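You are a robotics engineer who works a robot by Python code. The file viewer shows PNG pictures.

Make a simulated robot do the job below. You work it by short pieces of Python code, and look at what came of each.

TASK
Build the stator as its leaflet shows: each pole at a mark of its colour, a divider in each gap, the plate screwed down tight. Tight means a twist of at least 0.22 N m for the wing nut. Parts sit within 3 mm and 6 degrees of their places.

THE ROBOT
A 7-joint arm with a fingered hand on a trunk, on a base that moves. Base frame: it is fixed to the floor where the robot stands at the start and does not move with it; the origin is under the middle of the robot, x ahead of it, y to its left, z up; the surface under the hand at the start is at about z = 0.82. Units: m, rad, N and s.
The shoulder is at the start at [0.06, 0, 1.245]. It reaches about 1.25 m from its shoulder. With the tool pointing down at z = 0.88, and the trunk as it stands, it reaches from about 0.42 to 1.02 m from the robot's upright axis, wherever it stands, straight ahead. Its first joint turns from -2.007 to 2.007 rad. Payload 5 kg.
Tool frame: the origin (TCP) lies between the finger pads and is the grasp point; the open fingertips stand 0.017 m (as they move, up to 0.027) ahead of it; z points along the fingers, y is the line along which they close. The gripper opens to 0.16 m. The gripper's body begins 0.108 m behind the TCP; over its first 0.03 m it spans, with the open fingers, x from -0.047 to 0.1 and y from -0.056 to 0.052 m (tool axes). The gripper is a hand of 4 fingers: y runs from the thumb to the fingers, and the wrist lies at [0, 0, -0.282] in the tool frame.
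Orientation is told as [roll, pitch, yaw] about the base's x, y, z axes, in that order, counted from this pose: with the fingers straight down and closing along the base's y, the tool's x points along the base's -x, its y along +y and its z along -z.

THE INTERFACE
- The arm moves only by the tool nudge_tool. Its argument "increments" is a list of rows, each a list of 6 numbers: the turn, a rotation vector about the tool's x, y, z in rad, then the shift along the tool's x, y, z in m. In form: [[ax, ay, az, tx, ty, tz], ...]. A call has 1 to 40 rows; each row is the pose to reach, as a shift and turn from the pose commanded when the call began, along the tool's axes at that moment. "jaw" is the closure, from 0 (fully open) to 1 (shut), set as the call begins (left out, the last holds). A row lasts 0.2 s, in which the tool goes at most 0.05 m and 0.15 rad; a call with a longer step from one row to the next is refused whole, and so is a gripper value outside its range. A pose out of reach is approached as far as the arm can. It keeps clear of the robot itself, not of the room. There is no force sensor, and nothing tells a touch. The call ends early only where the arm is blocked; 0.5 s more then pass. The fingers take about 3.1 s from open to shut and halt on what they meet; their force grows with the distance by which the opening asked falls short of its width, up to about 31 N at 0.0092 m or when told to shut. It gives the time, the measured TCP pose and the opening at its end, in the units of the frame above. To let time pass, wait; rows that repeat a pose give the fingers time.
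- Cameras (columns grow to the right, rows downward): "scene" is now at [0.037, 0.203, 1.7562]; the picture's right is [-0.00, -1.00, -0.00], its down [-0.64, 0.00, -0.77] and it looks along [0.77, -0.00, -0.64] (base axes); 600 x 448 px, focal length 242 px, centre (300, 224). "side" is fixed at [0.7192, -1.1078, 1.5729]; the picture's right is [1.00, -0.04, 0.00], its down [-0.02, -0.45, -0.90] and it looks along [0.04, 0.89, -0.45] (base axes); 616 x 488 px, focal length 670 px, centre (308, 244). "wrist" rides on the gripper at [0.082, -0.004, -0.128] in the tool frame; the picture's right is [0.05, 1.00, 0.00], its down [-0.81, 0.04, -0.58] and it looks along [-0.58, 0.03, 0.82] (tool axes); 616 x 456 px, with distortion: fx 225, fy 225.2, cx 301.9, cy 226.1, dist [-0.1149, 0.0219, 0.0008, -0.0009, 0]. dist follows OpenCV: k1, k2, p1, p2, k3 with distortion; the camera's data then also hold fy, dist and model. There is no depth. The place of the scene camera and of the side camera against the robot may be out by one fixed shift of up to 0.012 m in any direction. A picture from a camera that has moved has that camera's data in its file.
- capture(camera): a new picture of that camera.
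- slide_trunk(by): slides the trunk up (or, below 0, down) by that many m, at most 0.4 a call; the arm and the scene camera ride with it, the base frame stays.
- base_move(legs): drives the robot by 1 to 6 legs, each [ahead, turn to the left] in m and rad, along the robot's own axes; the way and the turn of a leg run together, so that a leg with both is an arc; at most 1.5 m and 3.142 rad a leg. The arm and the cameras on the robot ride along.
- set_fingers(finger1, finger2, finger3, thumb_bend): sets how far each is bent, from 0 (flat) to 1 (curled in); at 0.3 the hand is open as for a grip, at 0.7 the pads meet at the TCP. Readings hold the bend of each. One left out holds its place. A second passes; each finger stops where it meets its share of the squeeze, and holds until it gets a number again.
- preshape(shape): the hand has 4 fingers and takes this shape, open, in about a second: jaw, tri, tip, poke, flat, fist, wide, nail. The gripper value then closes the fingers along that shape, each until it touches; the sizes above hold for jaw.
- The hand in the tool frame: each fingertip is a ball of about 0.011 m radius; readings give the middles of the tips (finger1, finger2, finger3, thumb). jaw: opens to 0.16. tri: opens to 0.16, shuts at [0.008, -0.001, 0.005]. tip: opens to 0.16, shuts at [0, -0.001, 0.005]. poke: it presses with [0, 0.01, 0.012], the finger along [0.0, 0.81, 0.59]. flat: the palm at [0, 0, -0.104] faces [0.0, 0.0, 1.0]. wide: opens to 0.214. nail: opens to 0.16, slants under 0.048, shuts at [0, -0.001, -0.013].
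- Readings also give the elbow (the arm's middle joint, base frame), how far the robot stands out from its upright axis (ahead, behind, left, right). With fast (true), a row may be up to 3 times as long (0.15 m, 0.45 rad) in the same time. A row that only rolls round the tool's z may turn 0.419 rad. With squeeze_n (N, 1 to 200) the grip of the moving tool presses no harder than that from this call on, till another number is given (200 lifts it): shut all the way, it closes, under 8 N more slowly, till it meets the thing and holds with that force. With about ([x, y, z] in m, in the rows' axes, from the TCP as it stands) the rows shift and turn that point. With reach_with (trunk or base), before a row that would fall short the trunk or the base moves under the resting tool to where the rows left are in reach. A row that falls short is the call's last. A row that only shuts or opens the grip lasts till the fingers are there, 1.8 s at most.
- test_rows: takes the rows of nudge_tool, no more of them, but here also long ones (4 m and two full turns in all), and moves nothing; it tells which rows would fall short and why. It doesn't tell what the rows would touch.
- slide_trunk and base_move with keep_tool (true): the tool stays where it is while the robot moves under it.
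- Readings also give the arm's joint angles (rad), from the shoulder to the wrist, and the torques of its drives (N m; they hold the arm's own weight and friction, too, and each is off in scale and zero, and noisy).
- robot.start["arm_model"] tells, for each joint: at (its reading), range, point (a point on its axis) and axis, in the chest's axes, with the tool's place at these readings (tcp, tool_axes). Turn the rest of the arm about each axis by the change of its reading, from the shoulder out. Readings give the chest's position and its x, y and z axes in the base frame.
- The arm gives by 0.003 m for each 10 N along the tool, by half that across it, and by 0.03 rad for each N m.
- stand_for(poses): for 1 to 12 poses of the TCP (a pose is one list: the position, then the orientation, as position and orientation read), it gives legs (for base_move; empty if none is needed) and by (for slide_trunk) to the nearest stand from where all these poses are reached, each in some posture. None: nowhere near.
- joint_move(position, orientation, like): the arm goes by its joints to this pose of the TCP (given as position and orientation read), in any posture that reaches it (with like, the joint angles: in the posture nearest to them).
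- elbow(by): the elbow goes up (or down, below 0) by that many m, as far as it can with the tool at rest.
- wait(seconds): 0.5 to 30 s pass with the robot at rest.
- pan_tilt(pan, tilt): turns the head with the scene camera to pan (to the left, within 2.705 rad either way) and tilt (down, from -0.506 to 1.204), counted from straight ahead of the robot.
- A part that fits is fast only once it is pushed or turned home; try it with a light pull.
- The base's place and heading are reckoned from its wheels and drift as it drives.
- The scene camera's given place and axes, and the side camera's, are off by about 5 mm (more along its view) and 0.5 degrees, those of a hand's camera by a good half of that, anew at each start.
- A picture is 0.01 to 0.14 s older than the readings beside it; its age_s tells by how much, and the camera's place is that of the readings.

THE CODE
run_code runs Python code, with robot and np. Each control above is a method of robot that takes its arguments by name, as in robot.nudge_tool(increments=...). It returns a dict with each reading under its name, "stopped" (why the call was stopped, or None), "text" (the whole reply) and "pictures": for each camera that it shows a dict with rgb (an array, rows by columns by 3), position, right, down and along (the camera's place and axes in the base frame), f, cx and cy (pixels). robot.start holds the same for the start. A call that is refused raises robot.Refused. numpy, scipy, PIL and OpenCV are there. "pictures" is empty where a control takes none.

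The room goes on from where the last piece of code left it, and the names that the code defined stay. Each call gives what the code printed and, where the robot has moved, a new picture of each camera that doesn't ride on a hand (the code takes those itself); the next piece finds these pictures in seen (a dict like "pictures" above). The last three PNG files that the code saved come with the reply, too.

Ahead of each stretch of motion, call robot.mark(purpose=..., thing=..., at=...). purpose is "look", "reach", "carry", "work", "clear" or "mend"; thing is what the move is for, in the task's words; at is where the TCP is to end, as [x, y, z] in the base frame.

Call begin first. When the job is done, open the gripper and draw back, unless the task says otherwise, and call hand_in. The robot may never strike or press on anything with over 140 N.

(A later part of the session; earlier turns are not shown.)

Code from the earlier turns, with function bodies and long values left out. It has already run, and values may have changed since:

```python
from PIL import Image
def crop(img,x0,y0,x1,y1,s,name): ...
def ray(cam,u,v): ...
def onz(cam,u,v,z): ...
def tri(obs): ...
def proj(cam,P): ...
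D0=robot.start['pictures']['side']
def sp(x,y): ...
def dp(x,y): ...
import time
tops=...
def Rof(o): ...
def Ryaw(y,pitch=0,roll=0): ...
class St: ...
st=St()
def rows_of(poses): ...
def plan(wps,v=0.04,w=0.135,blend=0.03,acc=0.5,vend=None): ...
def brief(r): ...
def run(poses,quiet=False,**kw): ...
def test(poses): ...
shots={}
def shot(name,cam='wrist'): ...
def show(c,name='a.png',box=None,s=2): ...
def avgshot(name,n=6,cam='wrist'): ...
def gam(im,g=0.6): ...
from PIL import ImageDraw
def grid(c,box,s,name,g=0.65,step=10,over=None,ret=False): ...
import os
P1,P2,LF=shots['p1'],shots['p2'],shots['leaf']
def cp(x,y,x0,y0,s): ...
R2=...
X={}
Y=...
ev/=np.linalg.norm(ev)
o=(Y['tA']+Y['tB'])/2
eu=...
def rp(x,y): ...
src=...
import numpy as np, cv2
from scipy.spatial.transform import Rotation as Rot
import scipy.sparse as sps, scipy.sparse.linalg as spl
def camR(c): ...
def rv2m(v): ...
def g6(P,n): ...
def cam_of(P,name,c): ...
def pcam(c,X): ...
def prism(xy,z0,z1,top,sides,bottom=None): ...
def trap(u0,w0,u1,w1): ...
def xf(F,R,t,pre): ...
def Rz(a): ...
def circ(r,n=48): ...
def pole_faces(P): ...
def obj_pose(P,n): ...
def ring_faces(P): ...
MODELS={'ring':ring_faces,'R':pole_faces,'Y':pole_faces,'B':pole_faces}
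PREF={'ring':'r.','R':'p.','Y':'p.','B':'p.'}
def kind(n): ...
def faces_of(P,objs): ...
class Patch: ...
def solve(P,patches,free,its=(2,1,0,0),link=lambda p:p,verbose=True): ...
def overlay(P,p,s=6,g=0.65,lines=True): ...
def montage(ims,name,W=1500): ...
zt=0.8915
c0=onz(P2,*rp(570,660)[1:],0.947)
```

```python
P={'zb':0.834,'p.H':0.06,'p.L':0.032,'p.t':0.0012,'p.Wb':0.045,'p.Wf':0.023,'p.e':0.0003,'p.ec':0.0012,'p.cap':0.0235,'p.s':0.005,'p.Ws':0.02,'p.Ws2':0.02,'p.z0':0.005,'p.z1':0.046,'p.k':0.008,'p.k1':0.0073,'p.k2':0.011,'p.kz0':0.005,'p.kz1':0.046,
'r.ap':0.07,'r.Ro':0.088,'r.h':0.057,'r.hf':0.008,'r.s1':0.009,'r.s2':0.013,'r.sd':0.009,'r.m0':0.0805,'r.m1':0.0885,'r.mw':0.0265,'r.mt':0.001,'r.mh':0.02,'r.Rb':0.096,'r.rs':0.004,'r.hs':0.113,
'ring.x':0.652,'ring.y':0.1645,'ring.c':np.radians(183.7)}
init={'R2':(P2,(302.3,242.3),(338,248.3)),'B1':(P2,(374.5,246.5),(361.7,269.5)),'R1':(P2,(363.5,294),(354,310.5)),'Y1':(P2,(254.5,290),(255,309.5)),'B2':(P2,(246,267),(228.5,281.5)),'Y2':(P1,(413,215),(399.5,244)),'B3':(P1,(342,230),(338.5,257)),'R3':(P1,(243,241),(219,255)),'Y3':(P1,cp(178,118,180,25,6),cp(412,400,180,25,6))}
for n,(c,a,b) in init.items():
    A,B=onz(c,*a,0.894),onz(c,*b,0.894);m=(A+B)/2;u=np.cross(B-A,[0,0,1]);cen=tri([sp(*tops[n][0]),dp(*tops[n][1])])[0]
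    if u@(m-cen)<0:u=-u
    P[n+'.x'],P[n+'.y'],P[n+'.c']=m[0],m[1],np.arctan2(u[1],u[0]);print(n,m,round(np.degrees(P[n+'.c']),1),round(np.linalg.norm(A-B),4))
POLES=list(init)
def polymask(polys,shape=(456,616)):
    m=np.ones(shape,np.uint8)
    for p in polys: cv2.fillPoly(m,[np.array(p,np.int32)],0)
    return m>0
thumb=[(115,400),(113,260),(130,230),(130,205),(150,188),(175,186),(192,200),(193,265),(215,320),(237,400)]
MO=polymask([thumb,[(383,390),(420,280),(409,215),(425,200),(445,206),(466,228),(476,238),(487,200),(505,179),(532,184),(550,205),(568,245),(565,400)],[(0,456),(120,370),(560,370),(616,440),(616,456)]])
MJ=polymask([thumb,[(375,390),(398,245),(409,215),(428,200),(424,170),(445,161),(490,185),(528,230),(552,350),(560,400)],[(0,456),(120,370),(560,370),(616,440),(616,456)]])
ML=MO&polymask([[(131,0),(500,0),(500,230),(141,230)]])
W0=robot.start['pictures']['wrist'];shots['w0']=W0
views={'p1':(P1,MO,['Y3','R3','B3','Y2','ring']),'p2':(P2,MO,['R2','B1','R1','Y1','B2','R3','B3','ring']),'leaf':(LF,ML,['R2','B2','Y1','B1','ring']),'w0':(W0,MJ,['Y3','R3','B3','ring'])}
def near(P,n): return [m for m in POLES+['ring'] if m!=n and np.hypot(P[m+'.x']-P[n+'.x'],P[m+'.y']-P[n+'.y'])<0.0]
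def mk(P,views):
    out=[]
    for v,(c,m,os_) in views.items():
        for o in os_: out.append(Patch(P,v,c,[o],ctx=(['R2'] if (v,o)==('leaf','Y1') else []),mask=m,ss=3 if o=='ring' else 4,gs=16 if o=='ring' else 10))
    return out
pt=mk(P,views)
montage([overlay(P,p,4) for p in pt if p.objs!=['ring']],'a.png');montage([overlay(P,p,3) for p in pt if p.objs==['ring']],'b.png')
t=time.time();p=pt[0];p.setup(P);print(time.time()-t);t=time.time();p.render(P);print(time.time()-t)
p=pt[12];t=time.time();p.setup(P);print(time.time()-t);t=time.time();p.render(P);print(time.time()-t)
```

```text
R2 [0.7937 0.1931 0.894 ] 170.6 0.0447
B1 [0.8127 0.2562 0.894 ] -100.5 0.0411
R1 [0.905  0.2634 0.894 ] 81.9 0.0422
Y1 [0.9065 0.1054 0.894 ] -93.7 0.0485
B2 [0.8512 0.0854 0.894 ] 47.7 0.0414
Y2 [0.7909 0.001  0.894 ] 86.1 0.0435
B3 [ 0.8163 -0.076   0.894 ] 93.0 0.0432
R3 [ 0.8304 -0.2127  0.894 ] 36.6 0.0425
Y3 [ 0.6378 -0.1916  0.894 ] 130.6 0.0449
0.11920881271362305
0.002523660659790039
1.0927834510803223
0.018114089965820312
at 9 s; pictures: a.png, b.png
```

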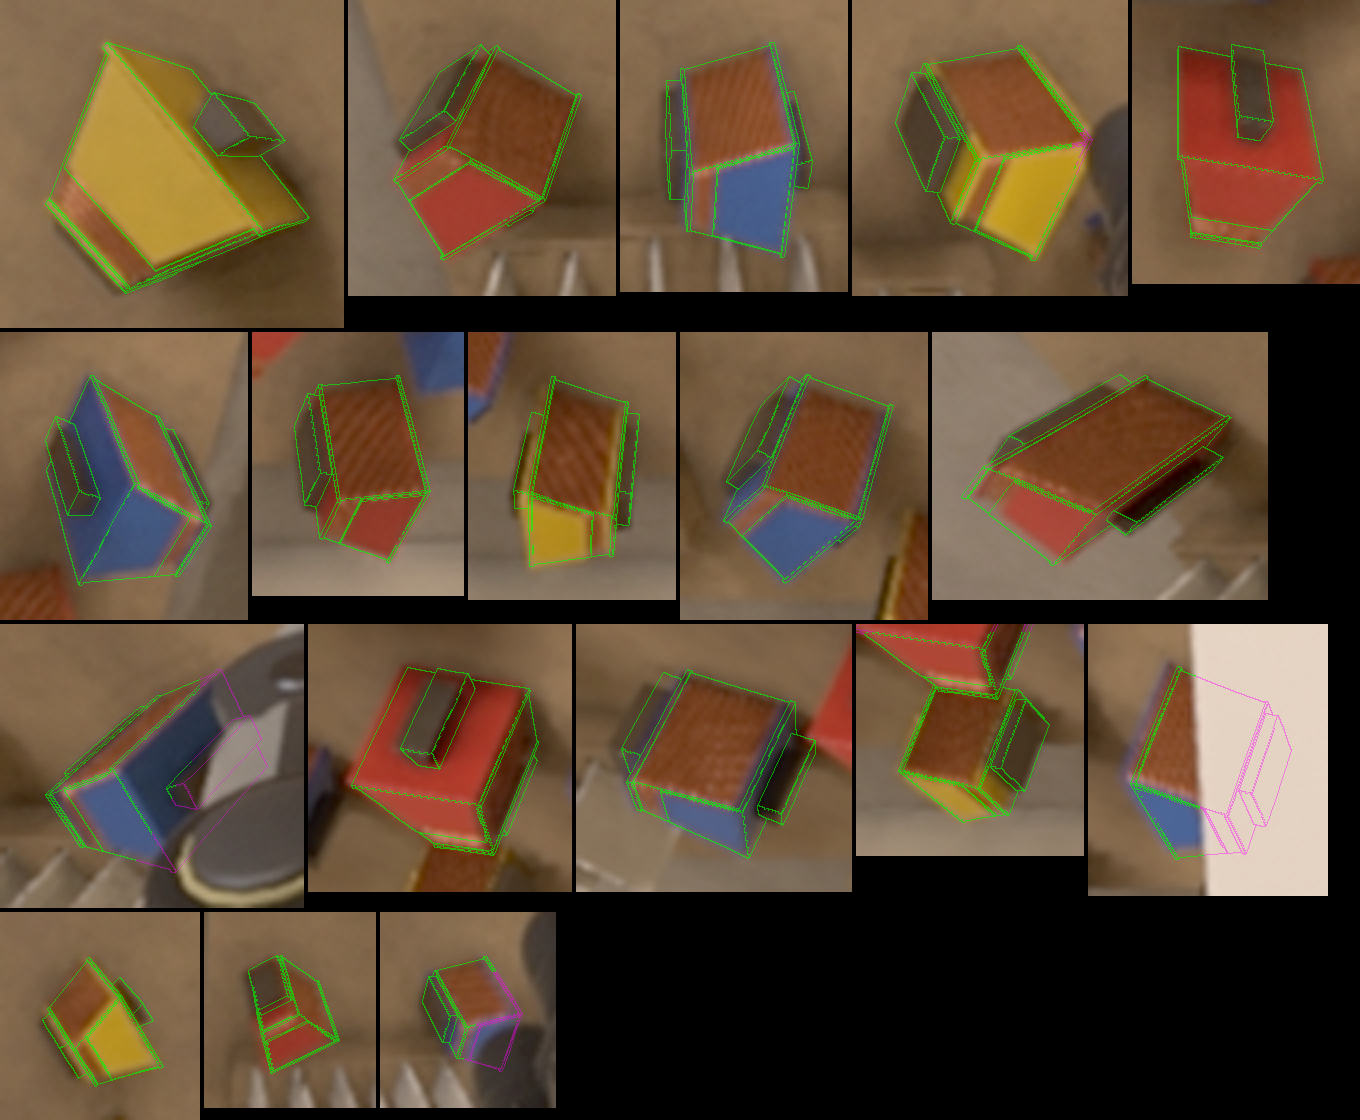

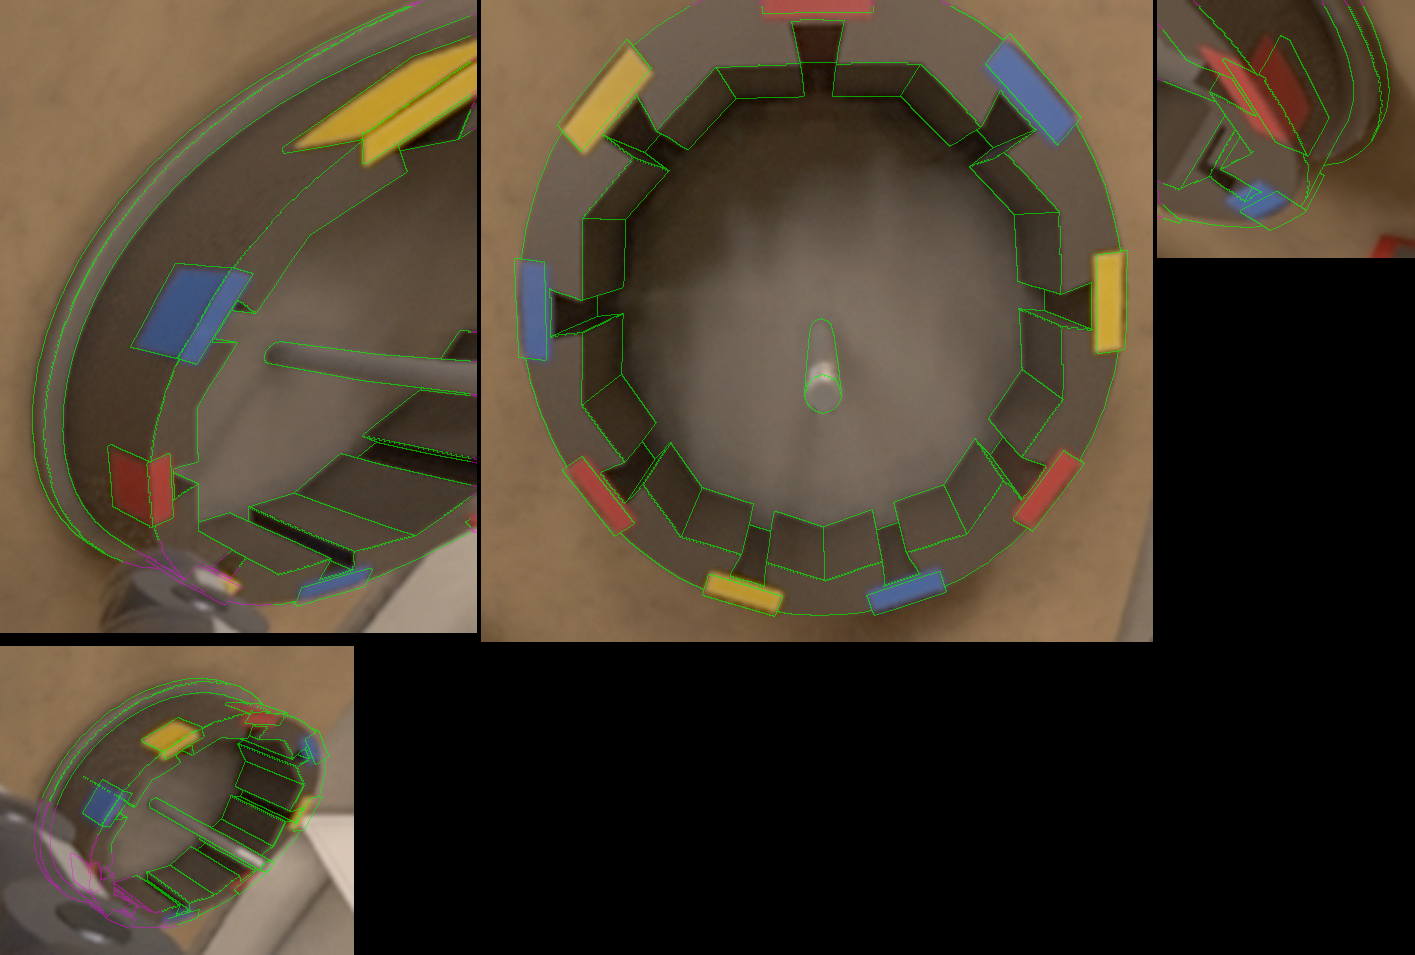

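```python
from scipy.optimize import least_squares
D1=avgshot('side0',6,'side')
def ptop(P,n): R,t=obj_pose(P,n);return R@np.array([-0.014,0,P['p.H']])+t
def f(x):
    Q={**P,**{'v_side0.'+k:v for k,v in zip('xyzabc',x)}};cc=cam_of(Q,'side0',D1)
    r=[proj(cc,ptop(P,n))[0]-dp(*tops[n][1])[1:] for n in POLES]+[proj(cc,[P['ring.x'],P['ring.y'],0.947])[0]-cp(513,112,200,235,10)]
    return np.r_[np.ravel(r),x[:3]/0.01,x[3:]/0.008]
s_=least_squares(f,np.zeros(6));print(s_.x,s_.fun)
P.update({'v_side0.'+k:v for k,v in zip('xyzabc',s_.x)})
MS=polymask([[(354,300),(380,298),(412,400),(380,415),(350,325)]],(488,616))
views['side0']=(D1,MS,['ring','R1','B1','R2','Y1','B2','Y2','B3','R3','Y3'])
CTX={('leaf','Y1'):['R2'],('side0','B1'):['R2'],('side0','R2'):['B1'],('side0','Y2'):['B3'],('side0','B3'):['Y2'],('side0','R1'):['Y1'],('leaf','R2'):['Y1']}
def mk(P,views):
    return [Patch(P,v,c,[o],ctx=CTX.get((v,o),[]),mask=m,ss=3 if o=='ring' and v!='side0' else 5,gs=16 if o=='ring' else 10) for v,(c,m,os_) in views.items() for o in os_]
def fr_view(v,sp_=0.0008,sr=0.0015): return {**{'v_%s.%s'%(v,k):(0,sp_) for k in 'xyz'},**{'v_%s.%s'%(v,k):(0,sr) for k in 'abc'}}
free={'zb':(None,0.01)}
for n in POLES+['ring']: free.update({n+'.x':(None,0.01),n+'.y':(None,0.01),n+'.c':(None,0.2)})
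free.update({k:(None,0.002) for k in P if k[:2] in('p.','r.') and k not in('p.t','p.e','r.mt')})
free.update({'he.'+k:(0,0.003) for k in 'xyz'});free.update({'he.'+k:(0,0.005) for k in 'abc'})
for v in ('p1','p2','leaf','w0'): free.update(fr_view(v))
free.update(fr_view('side0',0.012,0.01))
t=time.time();pt=mk(P,views)
P1_,sd_=solve(P,pt,free,its=(2,1.5));print(time.time()-t)
```

```text
[-0.0019  0.0146 -0.0078  0.0065  0.0036 -0.0009] [-0.1588 -0.3904  1.4282  0.1709  0.0257 -0.2084 -2.0305 -0.5939 -1.5995  0.053   0.7178  0.8678  0.7928  0.2607 -0.8418  0.3584  0.688  -0.4036
  0.9575 -0.2403 -0.1865  1.4593 -0.7788  0.8079  0.4447 -0.1185]
ex 2 res 1.83 maxstep Y1.c 0.04676
ex 1.5 res 1.93 maxstep Y1.c 0.02231
19.989603281021118
at 9 s; pictures: none, as the robot has not moved
```

```python
for k in free:
    if free[k][0] is None: free[k]=(P[k],free[k][1])
pt=mk(P1_,views);P,sd_=solve(P1_,pt,free,its=(1,0.5,0,0))
def pr(P,sd,pre=('',)):
    print('  '.join('%s %.2f(%.2f)'%(k,P[k]*1e3,sd.get(k,0)*1e3) for k in sd if k.startswith(pre)))
pr(P,sd_)
montage([overlay(P,p,4 if p.name!='side0' else 5) for p in pt if p.objs!=['ring']],'a.png');montage([overlay(P,p,3 if p.name!='side0' else 5) for p in pt if p.objs==['ring']],'b.png')
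```

```text
Traceback (most recent call last):
  File "code13", line 4, in <module>
    pt=mk(P1_,views);P,sd_=solve(P1_,pt,free,its=(1,0.5,0,0))
                           ~~~~~^^^^^^^^^^^^^^^^^^^^^^^^^^^^^
Exception: cw None
at 9 s; pictures: none, as the robot has not moved
```

```python
src=src.replace("trap(Ro-0.001,g('mw'),g('m1'),g('mw'))","trap(g('m1')-0.003,g('mw'),g('m1'),g('mw'))");exec(src)
def pr(P,sd,pre=('',)):
    print('  '.join('%s %.2f(%.2f)'%(k,P[k]*1e3,sd.get(k,0)*1e3) for k in sd if k.startswith(pre)))
pt=mk(P1_,views);P,sd_=solve(P1_,pt,free,its=(1,0.5,0,0))
pr(P,sd_)
montage([overlay(P,p,4 if p.name!='side0' else 5) for p in pt if p.objs!=['ring']],'a.png');montage([overlay(P,p,3 if p.name!='side0' else 5) for p in pt if p.objs==['ring']],'b.png')
```

```text
ex 1 res 2.41 maxstep Y2.c 0.00892
ex 0.5 res 3.33 maxstep Y3.c 0.00553
ex 0 res 3.82 maxstep Y2.c 0.00535
ex 0 res 3.77 maxstep B3.c 0.00587
zb 835.46(0.43)  R2.x 795.36(0.25)  R2.y 191.84(0.30)  R2.c 2947.72(5.90)  B1.x 812.23(0.26)  B1.y 254.44(0.30)  B1.c -1730.48(6.10)  R1.x 905.72(0.36)  R1.y 262.48(0.33)  R1.c 1465.95(10.23)  Y1.x 911.72(0.29)  Y1.y 102.20(0.31)  Y1.c -1563.70(7.37)  B2.x 854.55(0.26)  B2.y 82.27(0.32)  B2.c 835.48(6.21)  Y2.x 791.81(0.26)  Y2.y 2.63(0.30)  Y2.c 1450.64(5.82)  B3.x 816.88(0.24)  B3.y -76.41(0.29)  B3.c 1624.24(4.29)  R3.x 831.44(0.25)  R3.y -213.17(0.30)  R3.c 660.96(4.81)  Y3.x 638.12(0.23)  Y3.y -191.87(0.28)  Y3.c 2278.65(3.01)  ring.x 652.19(0.22)  ring.y 163.05(0.28)  ring.c 3209.96(0.37)  p.H 57.99(0.13)  p.L 32.07(0.07)  p.Wb 44.98(0.08)  p.Wf 21.83(0.09)  p.ec 1.32(0.05)  p.cap 23.08(0.08)  p.s 6.60(0.12)  p.Ws 19.27(0.27)  p.Ws2 22.10(0.23)  p.z0 8.96(0.28)  p.z1 46.44(0.21)  p.k 8.08(0.13)  p.k1 8.51(0.38)  p.k2 11.72(0.29)  p.kz0 9.63(0.48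)  p.kz1 45.95(0.24)  r.ap 70.12(0.04)  r.Ro 87.62(0.05)  r.h 56.31(0.13)  r.hf 7.46(0.14)  r.s1 8.96(0.08)  r.s2 13.62(0.12)  r.sd 8.30(0.05)  r.m0 79.43(0.03)  r.m1 87.08(0.04)  r.mw 25.63(0.05)  r.mh 18.36(0.18)  r.Rb 97.37(0.09)  r.rs 3.80(0.07)  r.hs 114.07(0.68)  he.x 0.26(0.08)  he.y -0.23(0.06)  he.z -0.02(0.05)  he.a -1.89(0.24)  he.b -0.32(0.18)  he.c 0.36(0.25)  v_p1.x 0.11(0.23)  v_p1.y -0.64(0.28)  v_p1.z -0.22(0.41)  v_p1.a 1.78(0.38)  v_p1.b -1.26(0.42)  v_p1.c 1.49(0.30)  v_p2.x -0.17(0.23)  v_p2.y -1.78(0.28)  v_p2.z 0.78(0.41)  v_p2.a -0.97(0.36)  v_p2.b -0.32(0.42)  v_p2.c 1.67(0.29)  v_leaf.x 1.51(0.30)  v_leaf.y 0.41(0.34)  v_leaf.z -0.23(0.44)  v_leaf.a -2.51(0.55)  v_leaf.b -1.29(0.66)  v_leaf.c 0.78(0.47)  v_w0.x 0.22(0.33)  v_w0.y 0.77(0.34)  v_w0.z -0.31(0.45)  v_w0.a 2.57(0.50)  v_w0.b -1.35(0.68)  v_w0.c 3.28(0.45)  v_side0.x -1.51(0.28)  v_side0.y 12.40(0.32)  v_side0.z -7.90(0.45)  v_side0.a 7.38(0.13)  v_side0.b 2.85(0.20)  v_side0.c -1.31(0.16)
at 9 s; pictures: a.png, b.png
```

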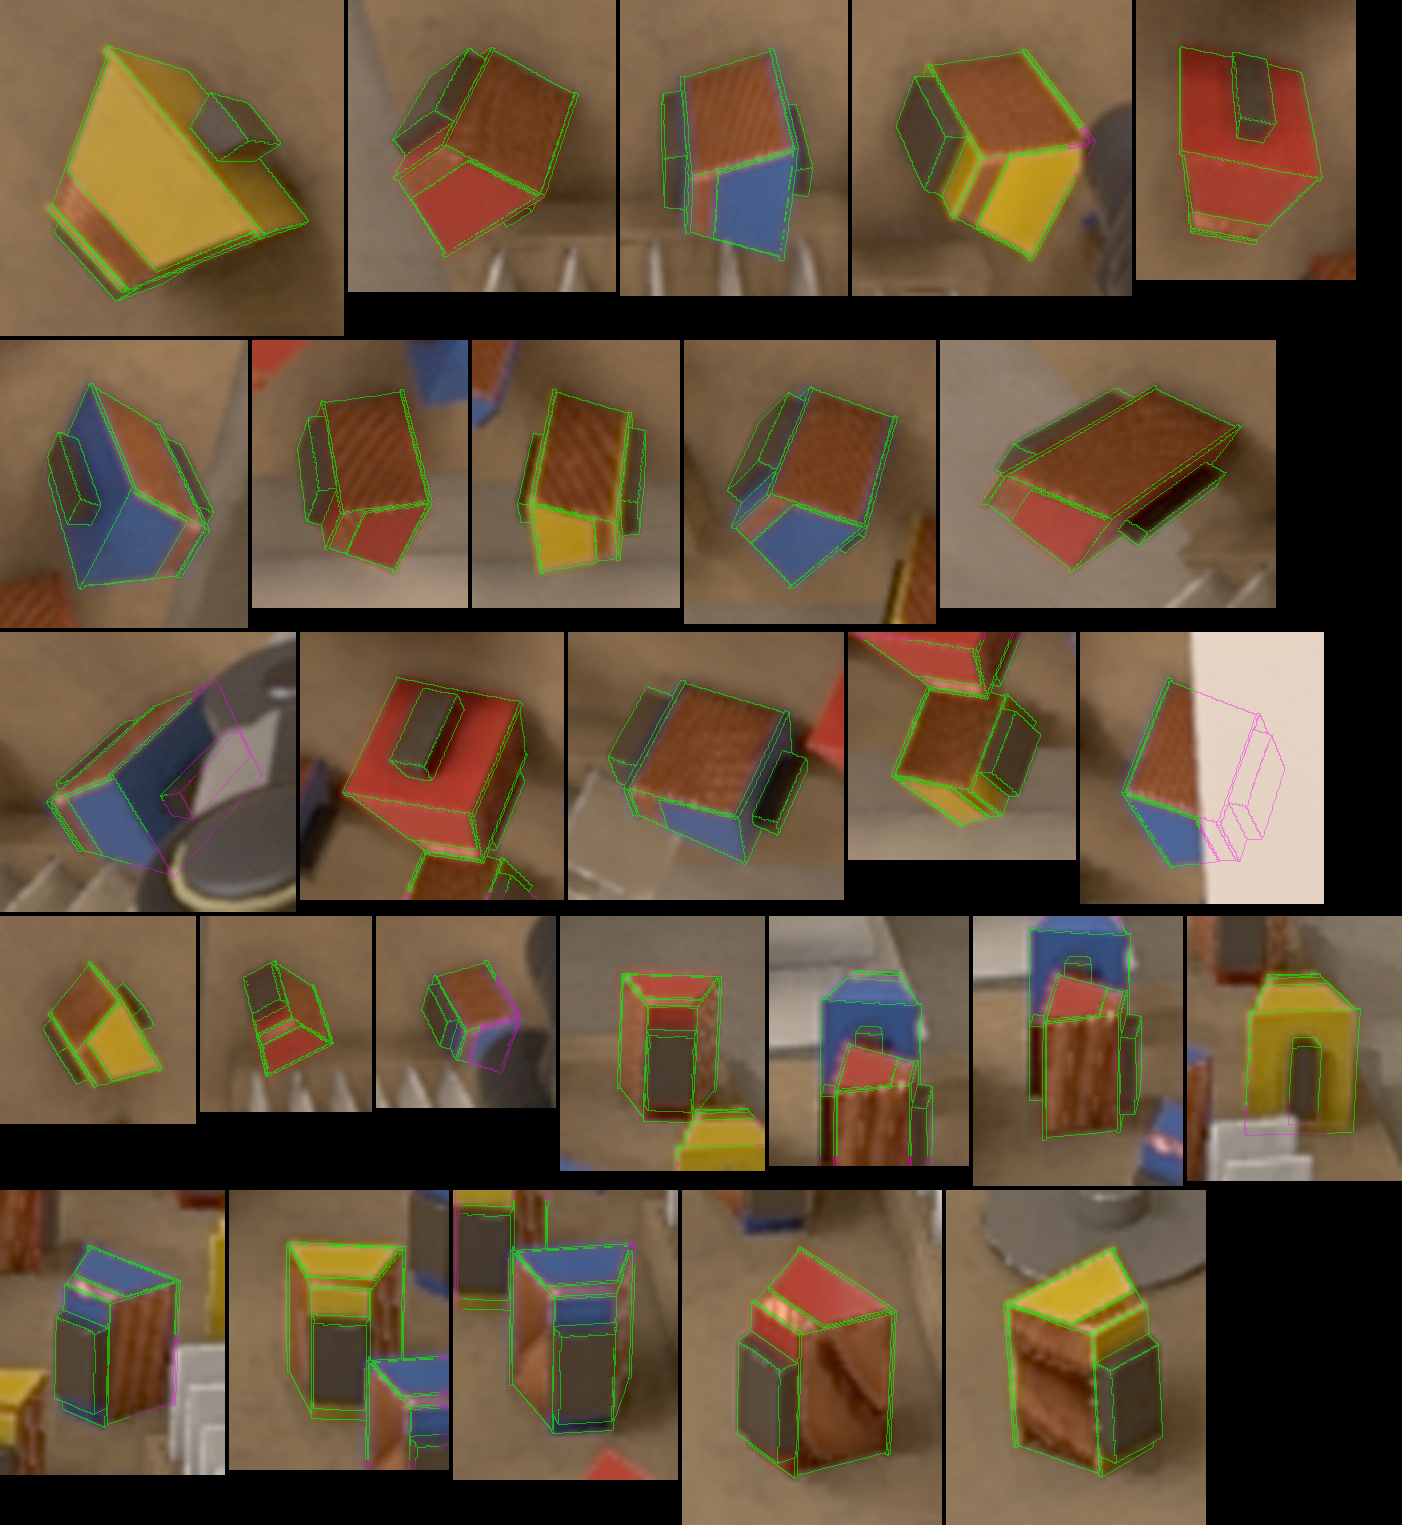

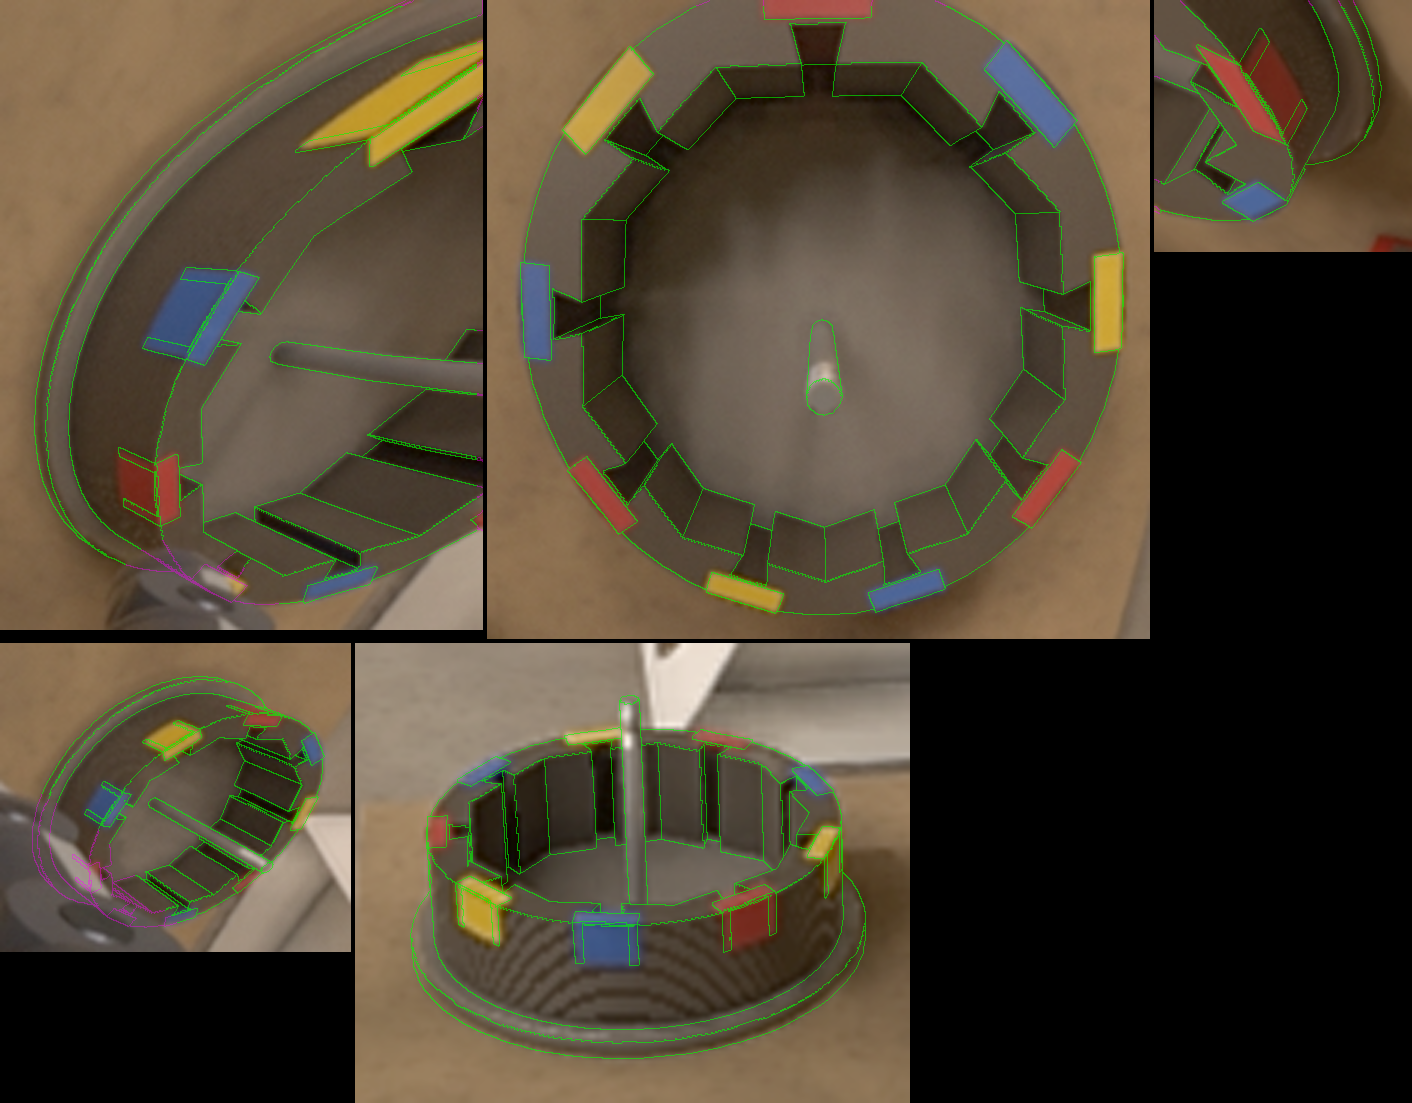

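```python
src2=r'''
CN_p=np.array([0.082,-0.004,-0.128]);CN_R=camR(dict(right=[0.051,0.9987,0.0],down=[-0.8153,0.0417,-0.5775],along=[-0.577,0.0295,0.816]))
def tcp_of(P,name,c):
    d=g6(P,'v_'+name);return c['cmd'][0]+d[:3],rv2m(d[3:])@c['cmd'][1]
def cam_of(P,name,c):
    if 'dist' in c:
        p,R=tcp_of(P,name,c);h=g6(P,'he');p=p+R@(CN_p+h[:3]);R=R@rv2m(h[3:])@CN_R
    else:
        d=g6(P,'v_'+name);p=np.array(c['position'],float)+d[:3];R=rv2m(d[3:])@camR(c)
    o=dict(c);o.update(position=p,right=R[:,0],down=R[:,1],along=R[:,2]);return o
def dev(c):
    R=camR(c)@CN_R.T;p=np.array(c['position'])-R@CN_p;pc,Rc=c['cmd']
    a=np.r_[p-pc,Rot.from_matrix(R@Rc.T).as_rotvec()]
    r=c['rd'];b=np.r_[np.array(r['position'])-pc,Rot.from_matrix(Rof(r['orientation'])@Rc.T).as_rotvec()]
    return a,b
def fr_w(v,c,sp=0.0007,sr=0.0015,k=0.7):
    a,b=dev(c);m=k*(a+b)/2
    return {'v_%s.%s'%(v,n):(m[i],sp if i<3 else sr) for i,n in enumerate('xyzabc')}
def faces_of(P,objs):
    F=[]
    for n in objs:
        R,t=obj_pose(P,n)
        if '_xi' in P and n in P['_xi'][0]:
            _,dR,c0,dt=P['_xi'];R=dR@R;t=dR@(t-c0)+c0+dt
        F+=xf(MODELS[kind(n)](P),R,t,n+':')
    return F
def normal(s,P,free,link):
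    P=link(P);cc=cam_of(P,s.name,s.c);n0=s.objs[0];R0_,t0=obj_pose(P,n0)
    V=np.vstack([f[0] for f in faces_of(P,s.objs)]);c0=(V.max(0)+V.min(0))/2;rad=np.linalg.norm(V-c0,axis=1).mean()
    Rc=camR(cc);ez=c0-cc['position'];dist=np.linalg.norm(ez);ez/=dist;ex=np.cross(Rc[:,1],ez);ex/=np.linalg.norm(ex);E=np.c_[ex,np.cross(ez,ex),ez]
    st=0.45*dist/s.c['f'];hs=[st,st,st*dist/rad,1.5*st/rad,1.5*st/rad,st/rad];J=[]
    for i in range(6):
        Ls=[]
        for sg in (1,-1):
            x=np.zeros(6);x[i]=sg*hs[i];Ls.append(s.render({**P,'_xi':(s.objs,rv2m(E@x[3:]),c0,E@x[:3])}))
        J.append(s.diff(*Ls)/(2*hs[i]))
    pre=tuple({PREF[kind(n)] for n in s.objs});sk=[k for k in free if k.startswith(pre)]
    for k in sk: J.append(s.diff(s.render({**P,k:P[k]+st}),s.render({**P,k:P[k]-st}))/(2*st))
    cl=R0_.T@(c0-t0)
    def xi(Q):
        Q=link(Q);c=cam_of(Q,s.name,s.c);Rq=np.c_[c['right'],c['down'],c['along']];R,t=obj_pose(Q,n0);M=Rc@Rq.T
        return np.r_[E.T@(M@(R@cl+t-c['position'])+cc['position']-c0),E.T@cv2.Rodrigues(M@R@R0_.T)[0].ravel()]
    pk=[k for k in free if k not in sk and k.startswith((n0+'.','v_'+s.name+'.','zb','he.','L.','ring.'))]
    T=np.zeros((6+len(sk),len(pk)+len(sk)))
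    for j,k in enumerate(pk): T[:6,j]=(xi({**P,k:P.get(k,0)+1e-4})-xi({**P,k:P.get(k,0)-1e-4}))/2e-4
    T[6:,len(pk):]=np.eye(len(sk))
    J=np.stack(J,2).astype(float);n=J.shape[2];H=np.zeros((n,n));g=np.zeros(n)
    for c in range(3):
        WJ=s.W[:,None]*J[:,c];AJ=s.A.T@WJ;H+=J[:,c].T@WJ-AJ.T@s.lu.solve(AJ);g+=WJ.T@s.res[:,c]
    w=s.wt/(s.sc**2*40)
    s.lin=(H*w,g*w,xi,sk,[P[k] for k in sk])
    return pk+sk,T.T@H@T*w,T.T@g*w
Patch.normal=normal
'''
src=src.replace("trap(g('m1')-0.003,g('mw'),g('m1'),g('mw')),h-g('mh'),h,None","trap(g('m2')-0.003,g('mw'),g('m2'),g('mw')),h-g('mh'),h,'mtop'")
exec(src);exec(src2)
P['r.m2']=0.0885
W0['cmd']=(np.array([0.5726,-0.3495,1.1783]),Rof([0,0,0]));W0['rd']=robot.start
for k in ('p1','p2','leaf'): shots[k]['rd']=[l[2] for l in st.log if np.allclose(l[0],shots[k]['cmd'][0])][-1]
def avgshot(name,n=4,cam='wrist'):
    cs=[robot.capture(camera=cam)['pictures'][cam] for i in range(n)]
    c=dict(cs[-1]);c['rgb']=np.mean([a['rgb'] for a in cs],0).round().astype(np.uint8);c['cmd']=(st.p.copy(),st.R.copy());c['rd']={k:v for k,v in st.last.items() if k!='pictures'};shots[name]=c
    if np.ptp([a['position'] for a in cs],axis=0).max()>1e-4: print('moving during shots',[a['position'] for a in cs])
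    return c
for k in 'xyzabc': P['he.'+k]=0.
for v in ('p1','p2','leaf','w0'):
    print(v,np.round(np.array(dev(shots[v]))*1e3,1));f_=fr_w(v,shots[v]);free.update(f_);P.update({k:a[0] for k,a in f_.items()})
free['r.m2']=(0.0885,0.002)
pt=mk(P,views);P,sd_=solve(P,pt,free,its=(1.5,1,0.5,0,0))
pr(P,sd_)
```

```text
p1 [[ 3.2  1.7 -1.  -0.7  1.   0.7]
 [ 3.1  1.9 -0.4  0.   2.  -2. ]]
p2 [[ 1.5  0.8 -0.9  0.1  1.   0.1]
 [ 1.7 -1.9 -0.3  0.   0.   0. ]]
leaf [[ 0.1  0.1 -0.   3.6 -2.  -2.5]
 [-0.5 -0.8 -0.3  6.5 -3.5 -3. ]]
w0 [[ 0.9 -0.6 -1.5  0.4 -0.5 -0.2]
 [-0.4  0.5  0.1  0.   0.   0. ]]
ex 1.5 res 1.98 maxstep Y1.c 0.02229
ex 1 res 2.31 maxstep B3.c 0.00919
ex 0.5 res 3.24 maxstep R2.c 0.00804
ex 0 res 3.76 maxstep Y1.c 0.00299
ex 0 res 3.73 maxstep Y1.c 0.01148
zb 835.17(1.58)  R2.x 792.90(1.31)  R2.y 192.16(2.16)  R2.c 2951.83(5.74)  B1.x 809.64(1.32)  B1.y 254.89(2.16)  B1.c -1733.13(5.89)  R1.x 904.10(1.36)  R1.y 263.25(2.19)  R1.c 1463.17(12.10)  Y1.x 910.07(1.32)  Y1.y 102.46(2.18)  Y1.c -1561.45(8.15)  B2.x 852.50(1.29)  B2.y 82.53(2.17)  B2.c 839.00(7.19)  Y2.x 789.61(1.27)  Y2.y 2.92(2.16)  Y2.c 1450.81(5.95)  B3.x 814.90(1.28)  B3.y -76.30(2.16)  B3.c 1626.92(4.73)  R3.x 829.82(1.32)  R3.y -213.43(2.17)  R3.c 662.97(5.05)  Y3.x 635.79(1.31)  Y3.y -192.11(2.15)  Y3.c 2278.18(3.10)  ring.x 649.60(1.27)  ring.y 163.30(2.15)  ring.c 3211.00(1.46)  p.H 58.31(0.08)  p.L 32.07(0.07)  p.Wb 44.70(0.08)  p.Wf 21.76(0.09)  p.ec 1.19(0.07)  p.cap 23.12(0.08)  p.s 6.74(0.12)  p.Ws 18.88(0.30)  p.Ws2 22.13(0.23)  p.z0 9.80(0.25)  p.z1 46.71(0.19)  p.k 8.14(0.14)  p.k1 9.04(0.37)  p.k2 11.63(0.28)  p.kz0 10.23(0.42)  p.kz1 46.15(0.21)  r.ap 70.08(0.04)  r.Ro 88.04(0.05)  r.h 56.28(0.06)  r.hf 7.73(0.10)  r.s1 9.12(0.08)  r.s2 13.52(0.11)  r.sd 8.25(0.05)  r.m0 79.38(0.04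)  r.m1 86.85(0.05)  r.mw 25.53(0.05)  r.mh 17.58(0.10)  r.Rb 97.68(0.09)  r.rs 3.78(0.06)  r.hs 116.00(0.42)  he.x 2.72(1.28)  he.y 0.13(2.14)  he.z 0.55(1.56)  he.a 0.61(0.83)  he.b -5.25(0.89)  he.c -3.10(1.55)  v_p1.x 2.83(0.44)  v_p1.y 1.10(0.38)  v_p1.z -0.45(0.43)  v_p1.a -0.15(0.87)  v_p1.b 1.81(0.94)  v_p1.c -0.61(0.82)  v_p2.x 0.36(0.52)  v_p2.y -0.74(0.38)  v_p2.z -0.28(0.44)  v_p2.a -0.48(0.85)  v_p2.b -0.72(0.92)  v_p2.c -0.77(0.81)  v_leaf.x -0.03(0.66)  v_leaf.y 0.02(0.47)  v_leaf.z -0.41(0.64)  v_leaf.a 2.45(1.18)  v_leaf.b -2.22(1.08)  v_leaf.c -1.96(0.98)  v_w0.x 0.22(0.57)  v_w0.y 0.25(0.45)  v_w0.z -0.36(0.53)  v_w0.a 1.38(0.98)  v_w0.b -0.24(1.12)  v_w0.c 0.49(0.88)  v_side0.x -3.62(2.20)  v_side0.y 7.96(2.27)  v_side0.z 2.43(1.94)  v_side0.a 2.51(0.63)  v_side0.b 1.69(0.73)  v_side0.c -0.41(1.48)  r.m2 88.24(0.05)
at 9 s; pictures: none, as the robot has not moved
```

```python
def C(name): return cam_of(P,name,shots[name])
grid(shots['side0'],(230,95,400,275),6,'a.png',step=20)
grid(P2,(390,110,616,330),5,'b.png',step=20)
cs=C('side0');c2=C('p2');cl=C('leaf');c1=C('p1')
zt=0.835-0.006
print('leaf BR',tri([(cs,258,250),(c2,446,125.5)]))
print('leaf TR',tri([(cs,320,152),(cl,615-1148/2.5,455-535/2.5)]))
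print('leaf TL',tri([(cs,299,106),(cl,615-378/2.5,455-510/2.5)]))
print('stand rear',onz(cs,330,255,zt),onz(c2,411,247,zt))
print('table back',onz(c2,260,307,zt),onz(c2,385,306,zt),onz(c1,300,308,zt),onz(cs,371,188,zt),onz(cs,527,487,zt))
```

```text
leaf BR (array([0.6531, 0.3171, 0.8586]), [0.0035, 0.0035])
leaf TR (array([0.8042, 0.3571, 1.086 ]), [0.0001, 0.0001])
leaf TL (array([0.769 , 0.7679, 1.0843]), [0.0002, 0.0002])
stand rear [0.8292 0.3428 0.829 ] [0.8434 0.3526 0.829 ]
table back [1.0203 0.0953 0.829 ] [1.006  0.3547 0.829 ] [ 1.0463 -0.115   0.829 ] [0.9844 0.7766 0.829 ] [ 1.0613 -0.4007  0.829 ]
at 9 s; pictures: a.png, b.png
```

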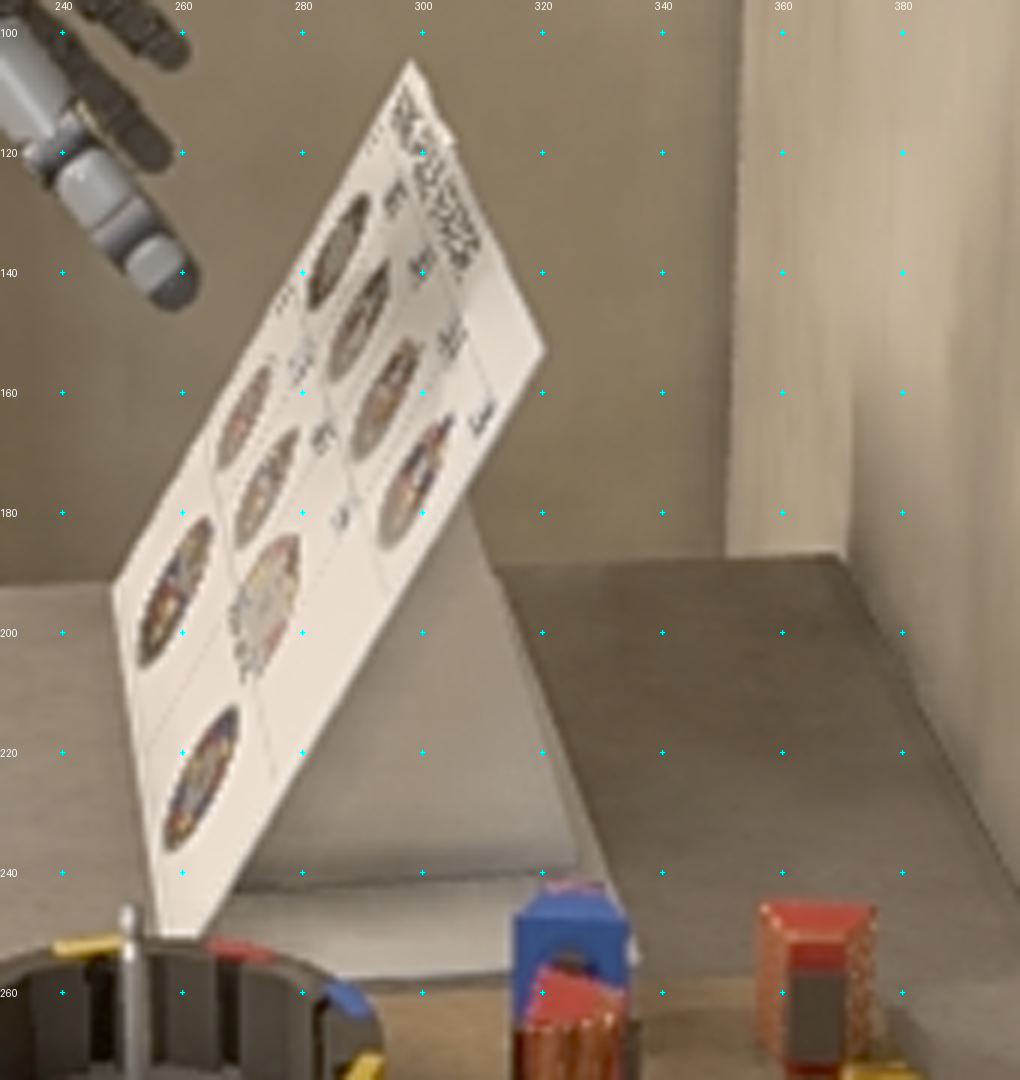

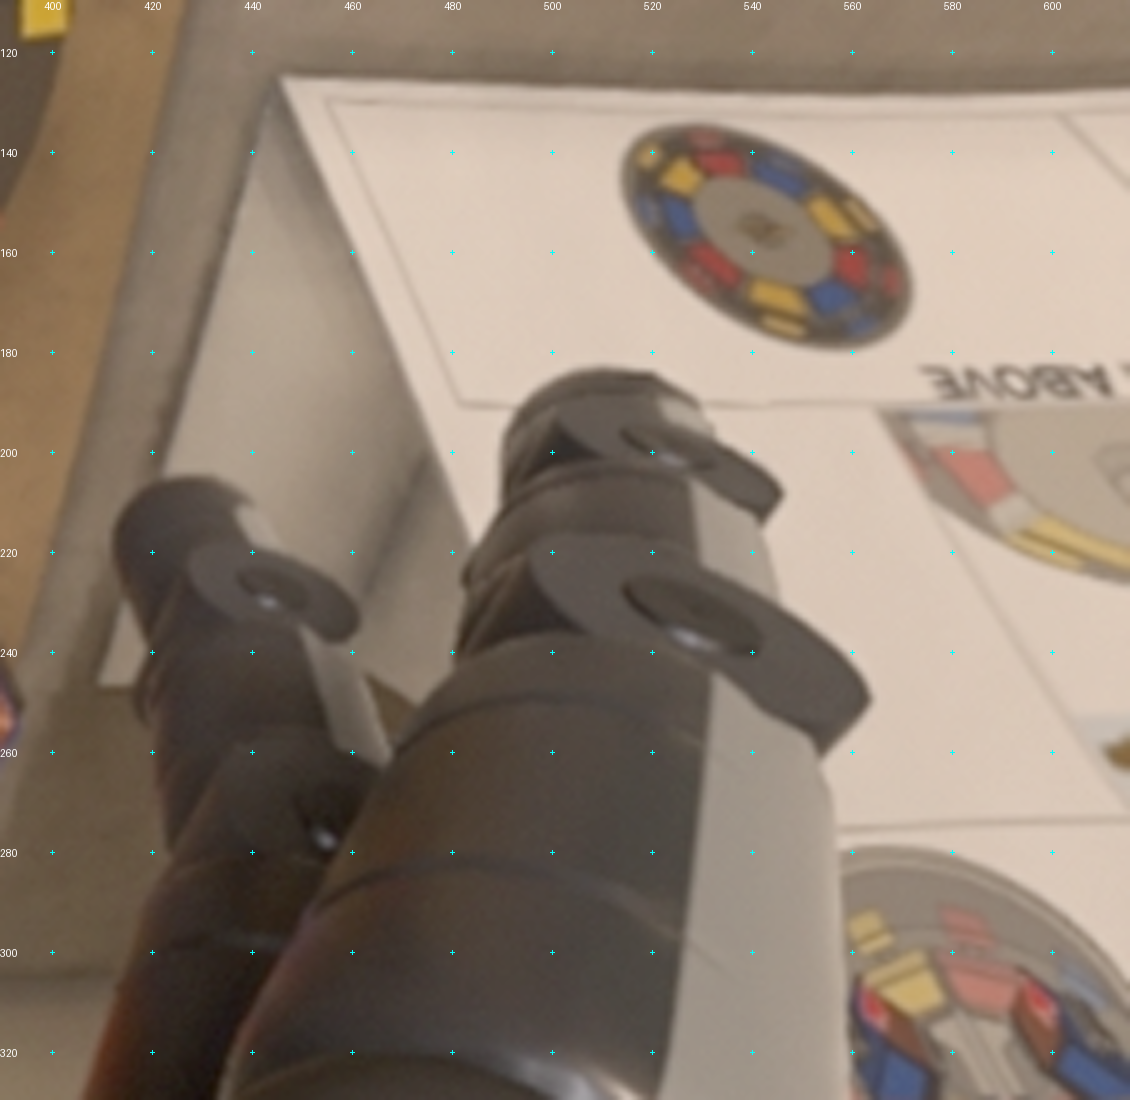

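```python
def seg(a,b,ra,rb,n=5): return [(*(np.array(a)*(1-t)+np.array(b)*t),ra*(1-t)+rb*t) for t in np.linspace(0,1,n)]
def hand_spheres(op):
    S={}
    for nm,sg in (('f2',1),('th',-1)):
        y=op/2+0.011;tip=(0,sg*y,0.005);dip=(0,sg*y,-0.02);kn=(0,sg*0.045,-0.11);pip=(0,sg*(0.5*(y+0.045)+0.02),-0.06)
        S[nm]=seg(tip,dip,0.011,0.012,4)+seg(dip,pip,0.012,0.014)+seg(pip,kn,0.014,0.015)
    S['f13']=seg((0.03,0.124,-0.014),(0.03,0.045,-0.11),0.011,0.015,10)+seg((-0.03,0.124,-0.014),(-0.03,0.045,-0.11),0.011,0.015,10)
    S['body']=[(0,0,-0.15,0.065),(0,0,-0.21,0.05),(0,0,-0.282,0.065)]
    S['cam']=[(0.087,0,-0.135,0.022)]
    return {k:np.array(v) for k,v in S.items()}
def sd_poly(q,poly):
    poly=np.array(poly);d=np.full(len(q),1e9);ins=np.ones(len(q),bool)
    for a,b in zip(poly,np.roll(poly,-1,0)):
        e=b-a;t=np.clip((q-a)@e/(e@e),0,1);d=np.minimum(d,np.linalg.norm(q-a-t[:,None]*e,axis=1));ins&=(e[0]*(q-a)[:,1]-e[1]*(q-a)[:,0])>=0
    return np.where(ins,-d,d)
def ext(d,w): return np.where((d<0)&(w<0),np.maximum(d,w),np.hypot(np.maximum(d,0),np.maximum(w,0)))
EXTRA={}
def env(X,skip=()):
    D={};a=np.radians(4.9);q=(X-[0.655,0.338,0.83])@Rz(a)
    D['leaflet']=ext(sd_poly(q[:,[0,2]],[(-0.005,0),(0.195,0),(0.152,0.262)]),-q[:,1])
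    D['wall']=1.022-0.068*(X[:,1]-0.15)-X[:,0]
    D['shelf']=ext(0.80-0.068*(X[:,1]-0.15)-X[:,0],1.42-X[:,2])
    D['board']=X[:,2]-P['zb']
    r=np.hypot(X[:,0]-P['ring.x'],X[:,1]-P['ring.y'])
    D['stud']=ext(r-0.004,X[:,2]-P['zb']-0.117);D['ring']=ext(np.abs(r-0.079)-0.009,X[:,2]-P['zb']-0.0573)
    for n in POLES:
        R,t=obj_pose(P,n);q=(X-t)@R;D[n]=ext(sd_poly(q[:,:2],trap(-0.032,0.022,0,0.045)),q[:,2]-0.058)
        D[n]=np.minimum(D[n],ext(sd_poly(q[:,:2],trap(-0.039,0.021,0.008,0.012)),q[:,2]-0.0465))
    D['rack']=ext(sd_poly(X[:,:2],[(0.872,-0.23),(0.917,-0.228),(0.90,0.005),(0.855,0.003)]),X[:,2]-0.905)
    for k,f in EXTRA.items(): D[k]=f(X)
    return {k:v for k,v in D.items() if k not in skip}
def clear(poses,op,skip=(),held=None,top=5,start=None):
    S=hand_spheres(op);best={}
    if held is not None: S['held']=np.array(held)
    pp=[start or (st.p,st.R)]+list(poses);dense=[]
    for (p0,Ra),(p1,Rb) in zip(pp,pp[1:]):
        rv=Rot.from_matrix(Ra.T@Rb).as_rotvec();dense+=[(p0+(p1-p0)*t,Ra@rv2m(rv*t)) for t in (0.25,0.5,0.75,1)]
    for k,s in S.items():
        X=np.vstack([s[:,:3]@R.T+p for p,R in dense]);rr=np.tile(s[:,3],len(dense))
        for o,d in env(X,skip).items(): i=np.argmin(d-rr);best[k+'-'+o]=((d-rr)[i],i//len(s)//4)
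    b=sorted(best.items(),key=lambda a:a[1][0])[:top];print('clear:',', '.join('%s %.1f@%d'%(k,v[0]*1e3,v[1]) for k,v in b),'| rows',len(poses));return b[0][1][0]
def jaw(op): return float(np.clip(1-op/0.16,0,1))
def pole_pt(P,n,u=-0.016,z=0.058): R,t=obj_pose(P,n);return R@np.array([u,0,z])+t
g=pole_pt(P,'R2');yw=P['R2.c']-np.pi/2;print(g,np.degrees(yw))
tg=[g[0],g[1],0.965]
pl=plan([([0.66,0.29,1.07],Ryaw(0.6,-0.2)),([0.79,0.19,1.01],Ryaw(yw)),(tg,Ryaw(yw))],blend=0.08)
clear(pl,0.16);clear(pl,0.055);t=test(pl)
```

```text
[0.8086 0.1891 0.8932] 79.12754064345911
clear: f13-stud 31.7@14, f2-ring 56.5@14, body-shelf 58.1@11, f2-stud 65.5@13, th-Y1 65.7@14 | rows 15
clear: f13-stud 31.7@14, body-shelf 58.1@11, th-R2 59.5@14, f2-R2 59.5@14, f2-ring 66.3@14 | rows 15
15 every row is in reach
fingertips at the last pose, as now bent (base frame): [[0.681, 0.184, 0.98], [0.721, 0.207, 0.959], [0.693, 0.243, 0.98], [0.901, 0.172, 0.961]]
at 9 s; pictures: scene, side
```

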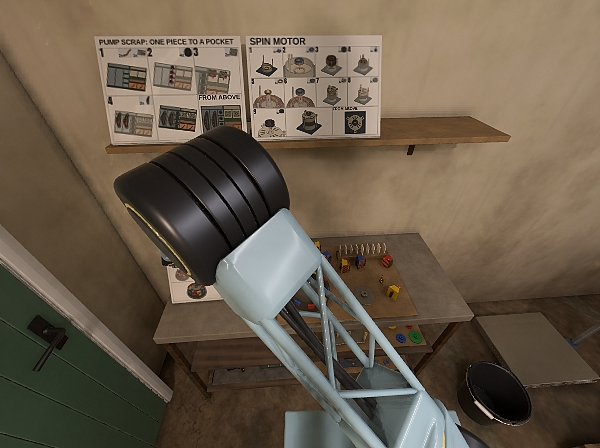

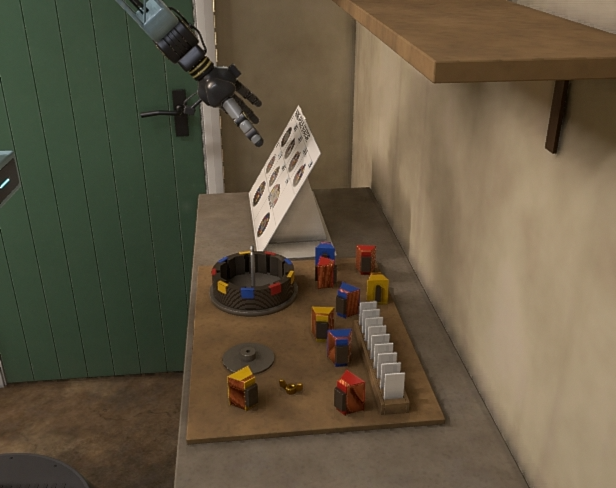

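```python
robot.mark(purpose='reach',thing='red pole',at=[float(g[0]),float(g[1]),0.897])
tg=[g[0],g[1],0.945]
pl=plan([([0.66,0.29,1.07],Ryaw(0.6,-0.2)),([0.80,0.19,1.0],Ryaw(yw)),(tg,Ryaw(yw),0.025)],blend=0.08)
clear(pl,0.05)
r=run(pl,jaw=jaw(0.05));print(r['text'])
c=avgshot('a1');show(c,'a.png');print(np.round(np.array(dev(c))*1e3,1))
s=avgshot('s1',4,'side');grid(s,(230,120,400,300),6,'b.png',step=20)
```

```text
clear: f13-stud 22.9@15, th-R2 39.9@15, f2-R2 39.9@15, f2-ring 51.0@15, f13-ring 55.5@15 | rows 16
t 13.3 pos [0.8089, 0.1878, 0.9451] ori [-0.002, -0.003, 1.378] err mm [ 0.3 -1.3  0.1] rot [ 0.0026 -0.0025 -0.003 ] open 0.0509 stopped None
  q [-0.033, 0.923, 0.333, 1.466, -0.365, 0.812, -2.456] tau [-1.83, -47.93, 2.65, -9.75, 0.34, -0.38, 0.3]
  tips [[0.0302, 0.1236, -0.0138], [0.0001, 0.0351, 0.0061], [-0.03, 0.1239, -0.0142], [-0.0008, -0.0381, 0.0041]] bend [0.01, 0.58, 0.01, 0.57]
time_s: 13.3
position: [0.8089, 0.1878, 0.9451]
orientation: [-0.002, -0.003, 1.378]
opening: 0.0509
shape: tip
bend: [0.01, 0.58, 0.01, 0.57]
fingertips: [[0.0302, 0.1236, -0.0138], [0.0001, 0.0351, 0.0061], [-0.03, 0.1239, -0.0142], [-0.0008, -0.0381, 0.0041]]
joint angles: [-0.033, 0.923, 0.333, 1.466, -0.365, 0.812, -2.456]
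joint torques: [-1.83, -47.93, 2.65, -9.75, 0.34, -0.38, 0.3]
elbow: [0.4834, 0.0294, 1.5142]
joints allow a turn about the tool's z of: [6.283, -0.873]
trunk travel left (down, up): [-0.6, 0.39]
robot x, y, heading: [-0.0021, 0.002, -0.002]
stands out: [0.897, 0.31, 0.35, 0.35]
chest position: [-0.0005, -0.0004, 1.2461]
chest axes: [[1.0, 0.0, -0.0001], [0.0, 1.0, -0.0002], [0.0001, 0.0002, 1.0]]
head pan, tilt: [-0.002, 0.698]
[[ 0.9 -0.  -0.1  1.9 -2.3  0.8]
 [ 0.3 -1.3  0.1  2.6 -2.5 -3. ]]
at 13 s; pictures: scene, side, a.png, b.png
```

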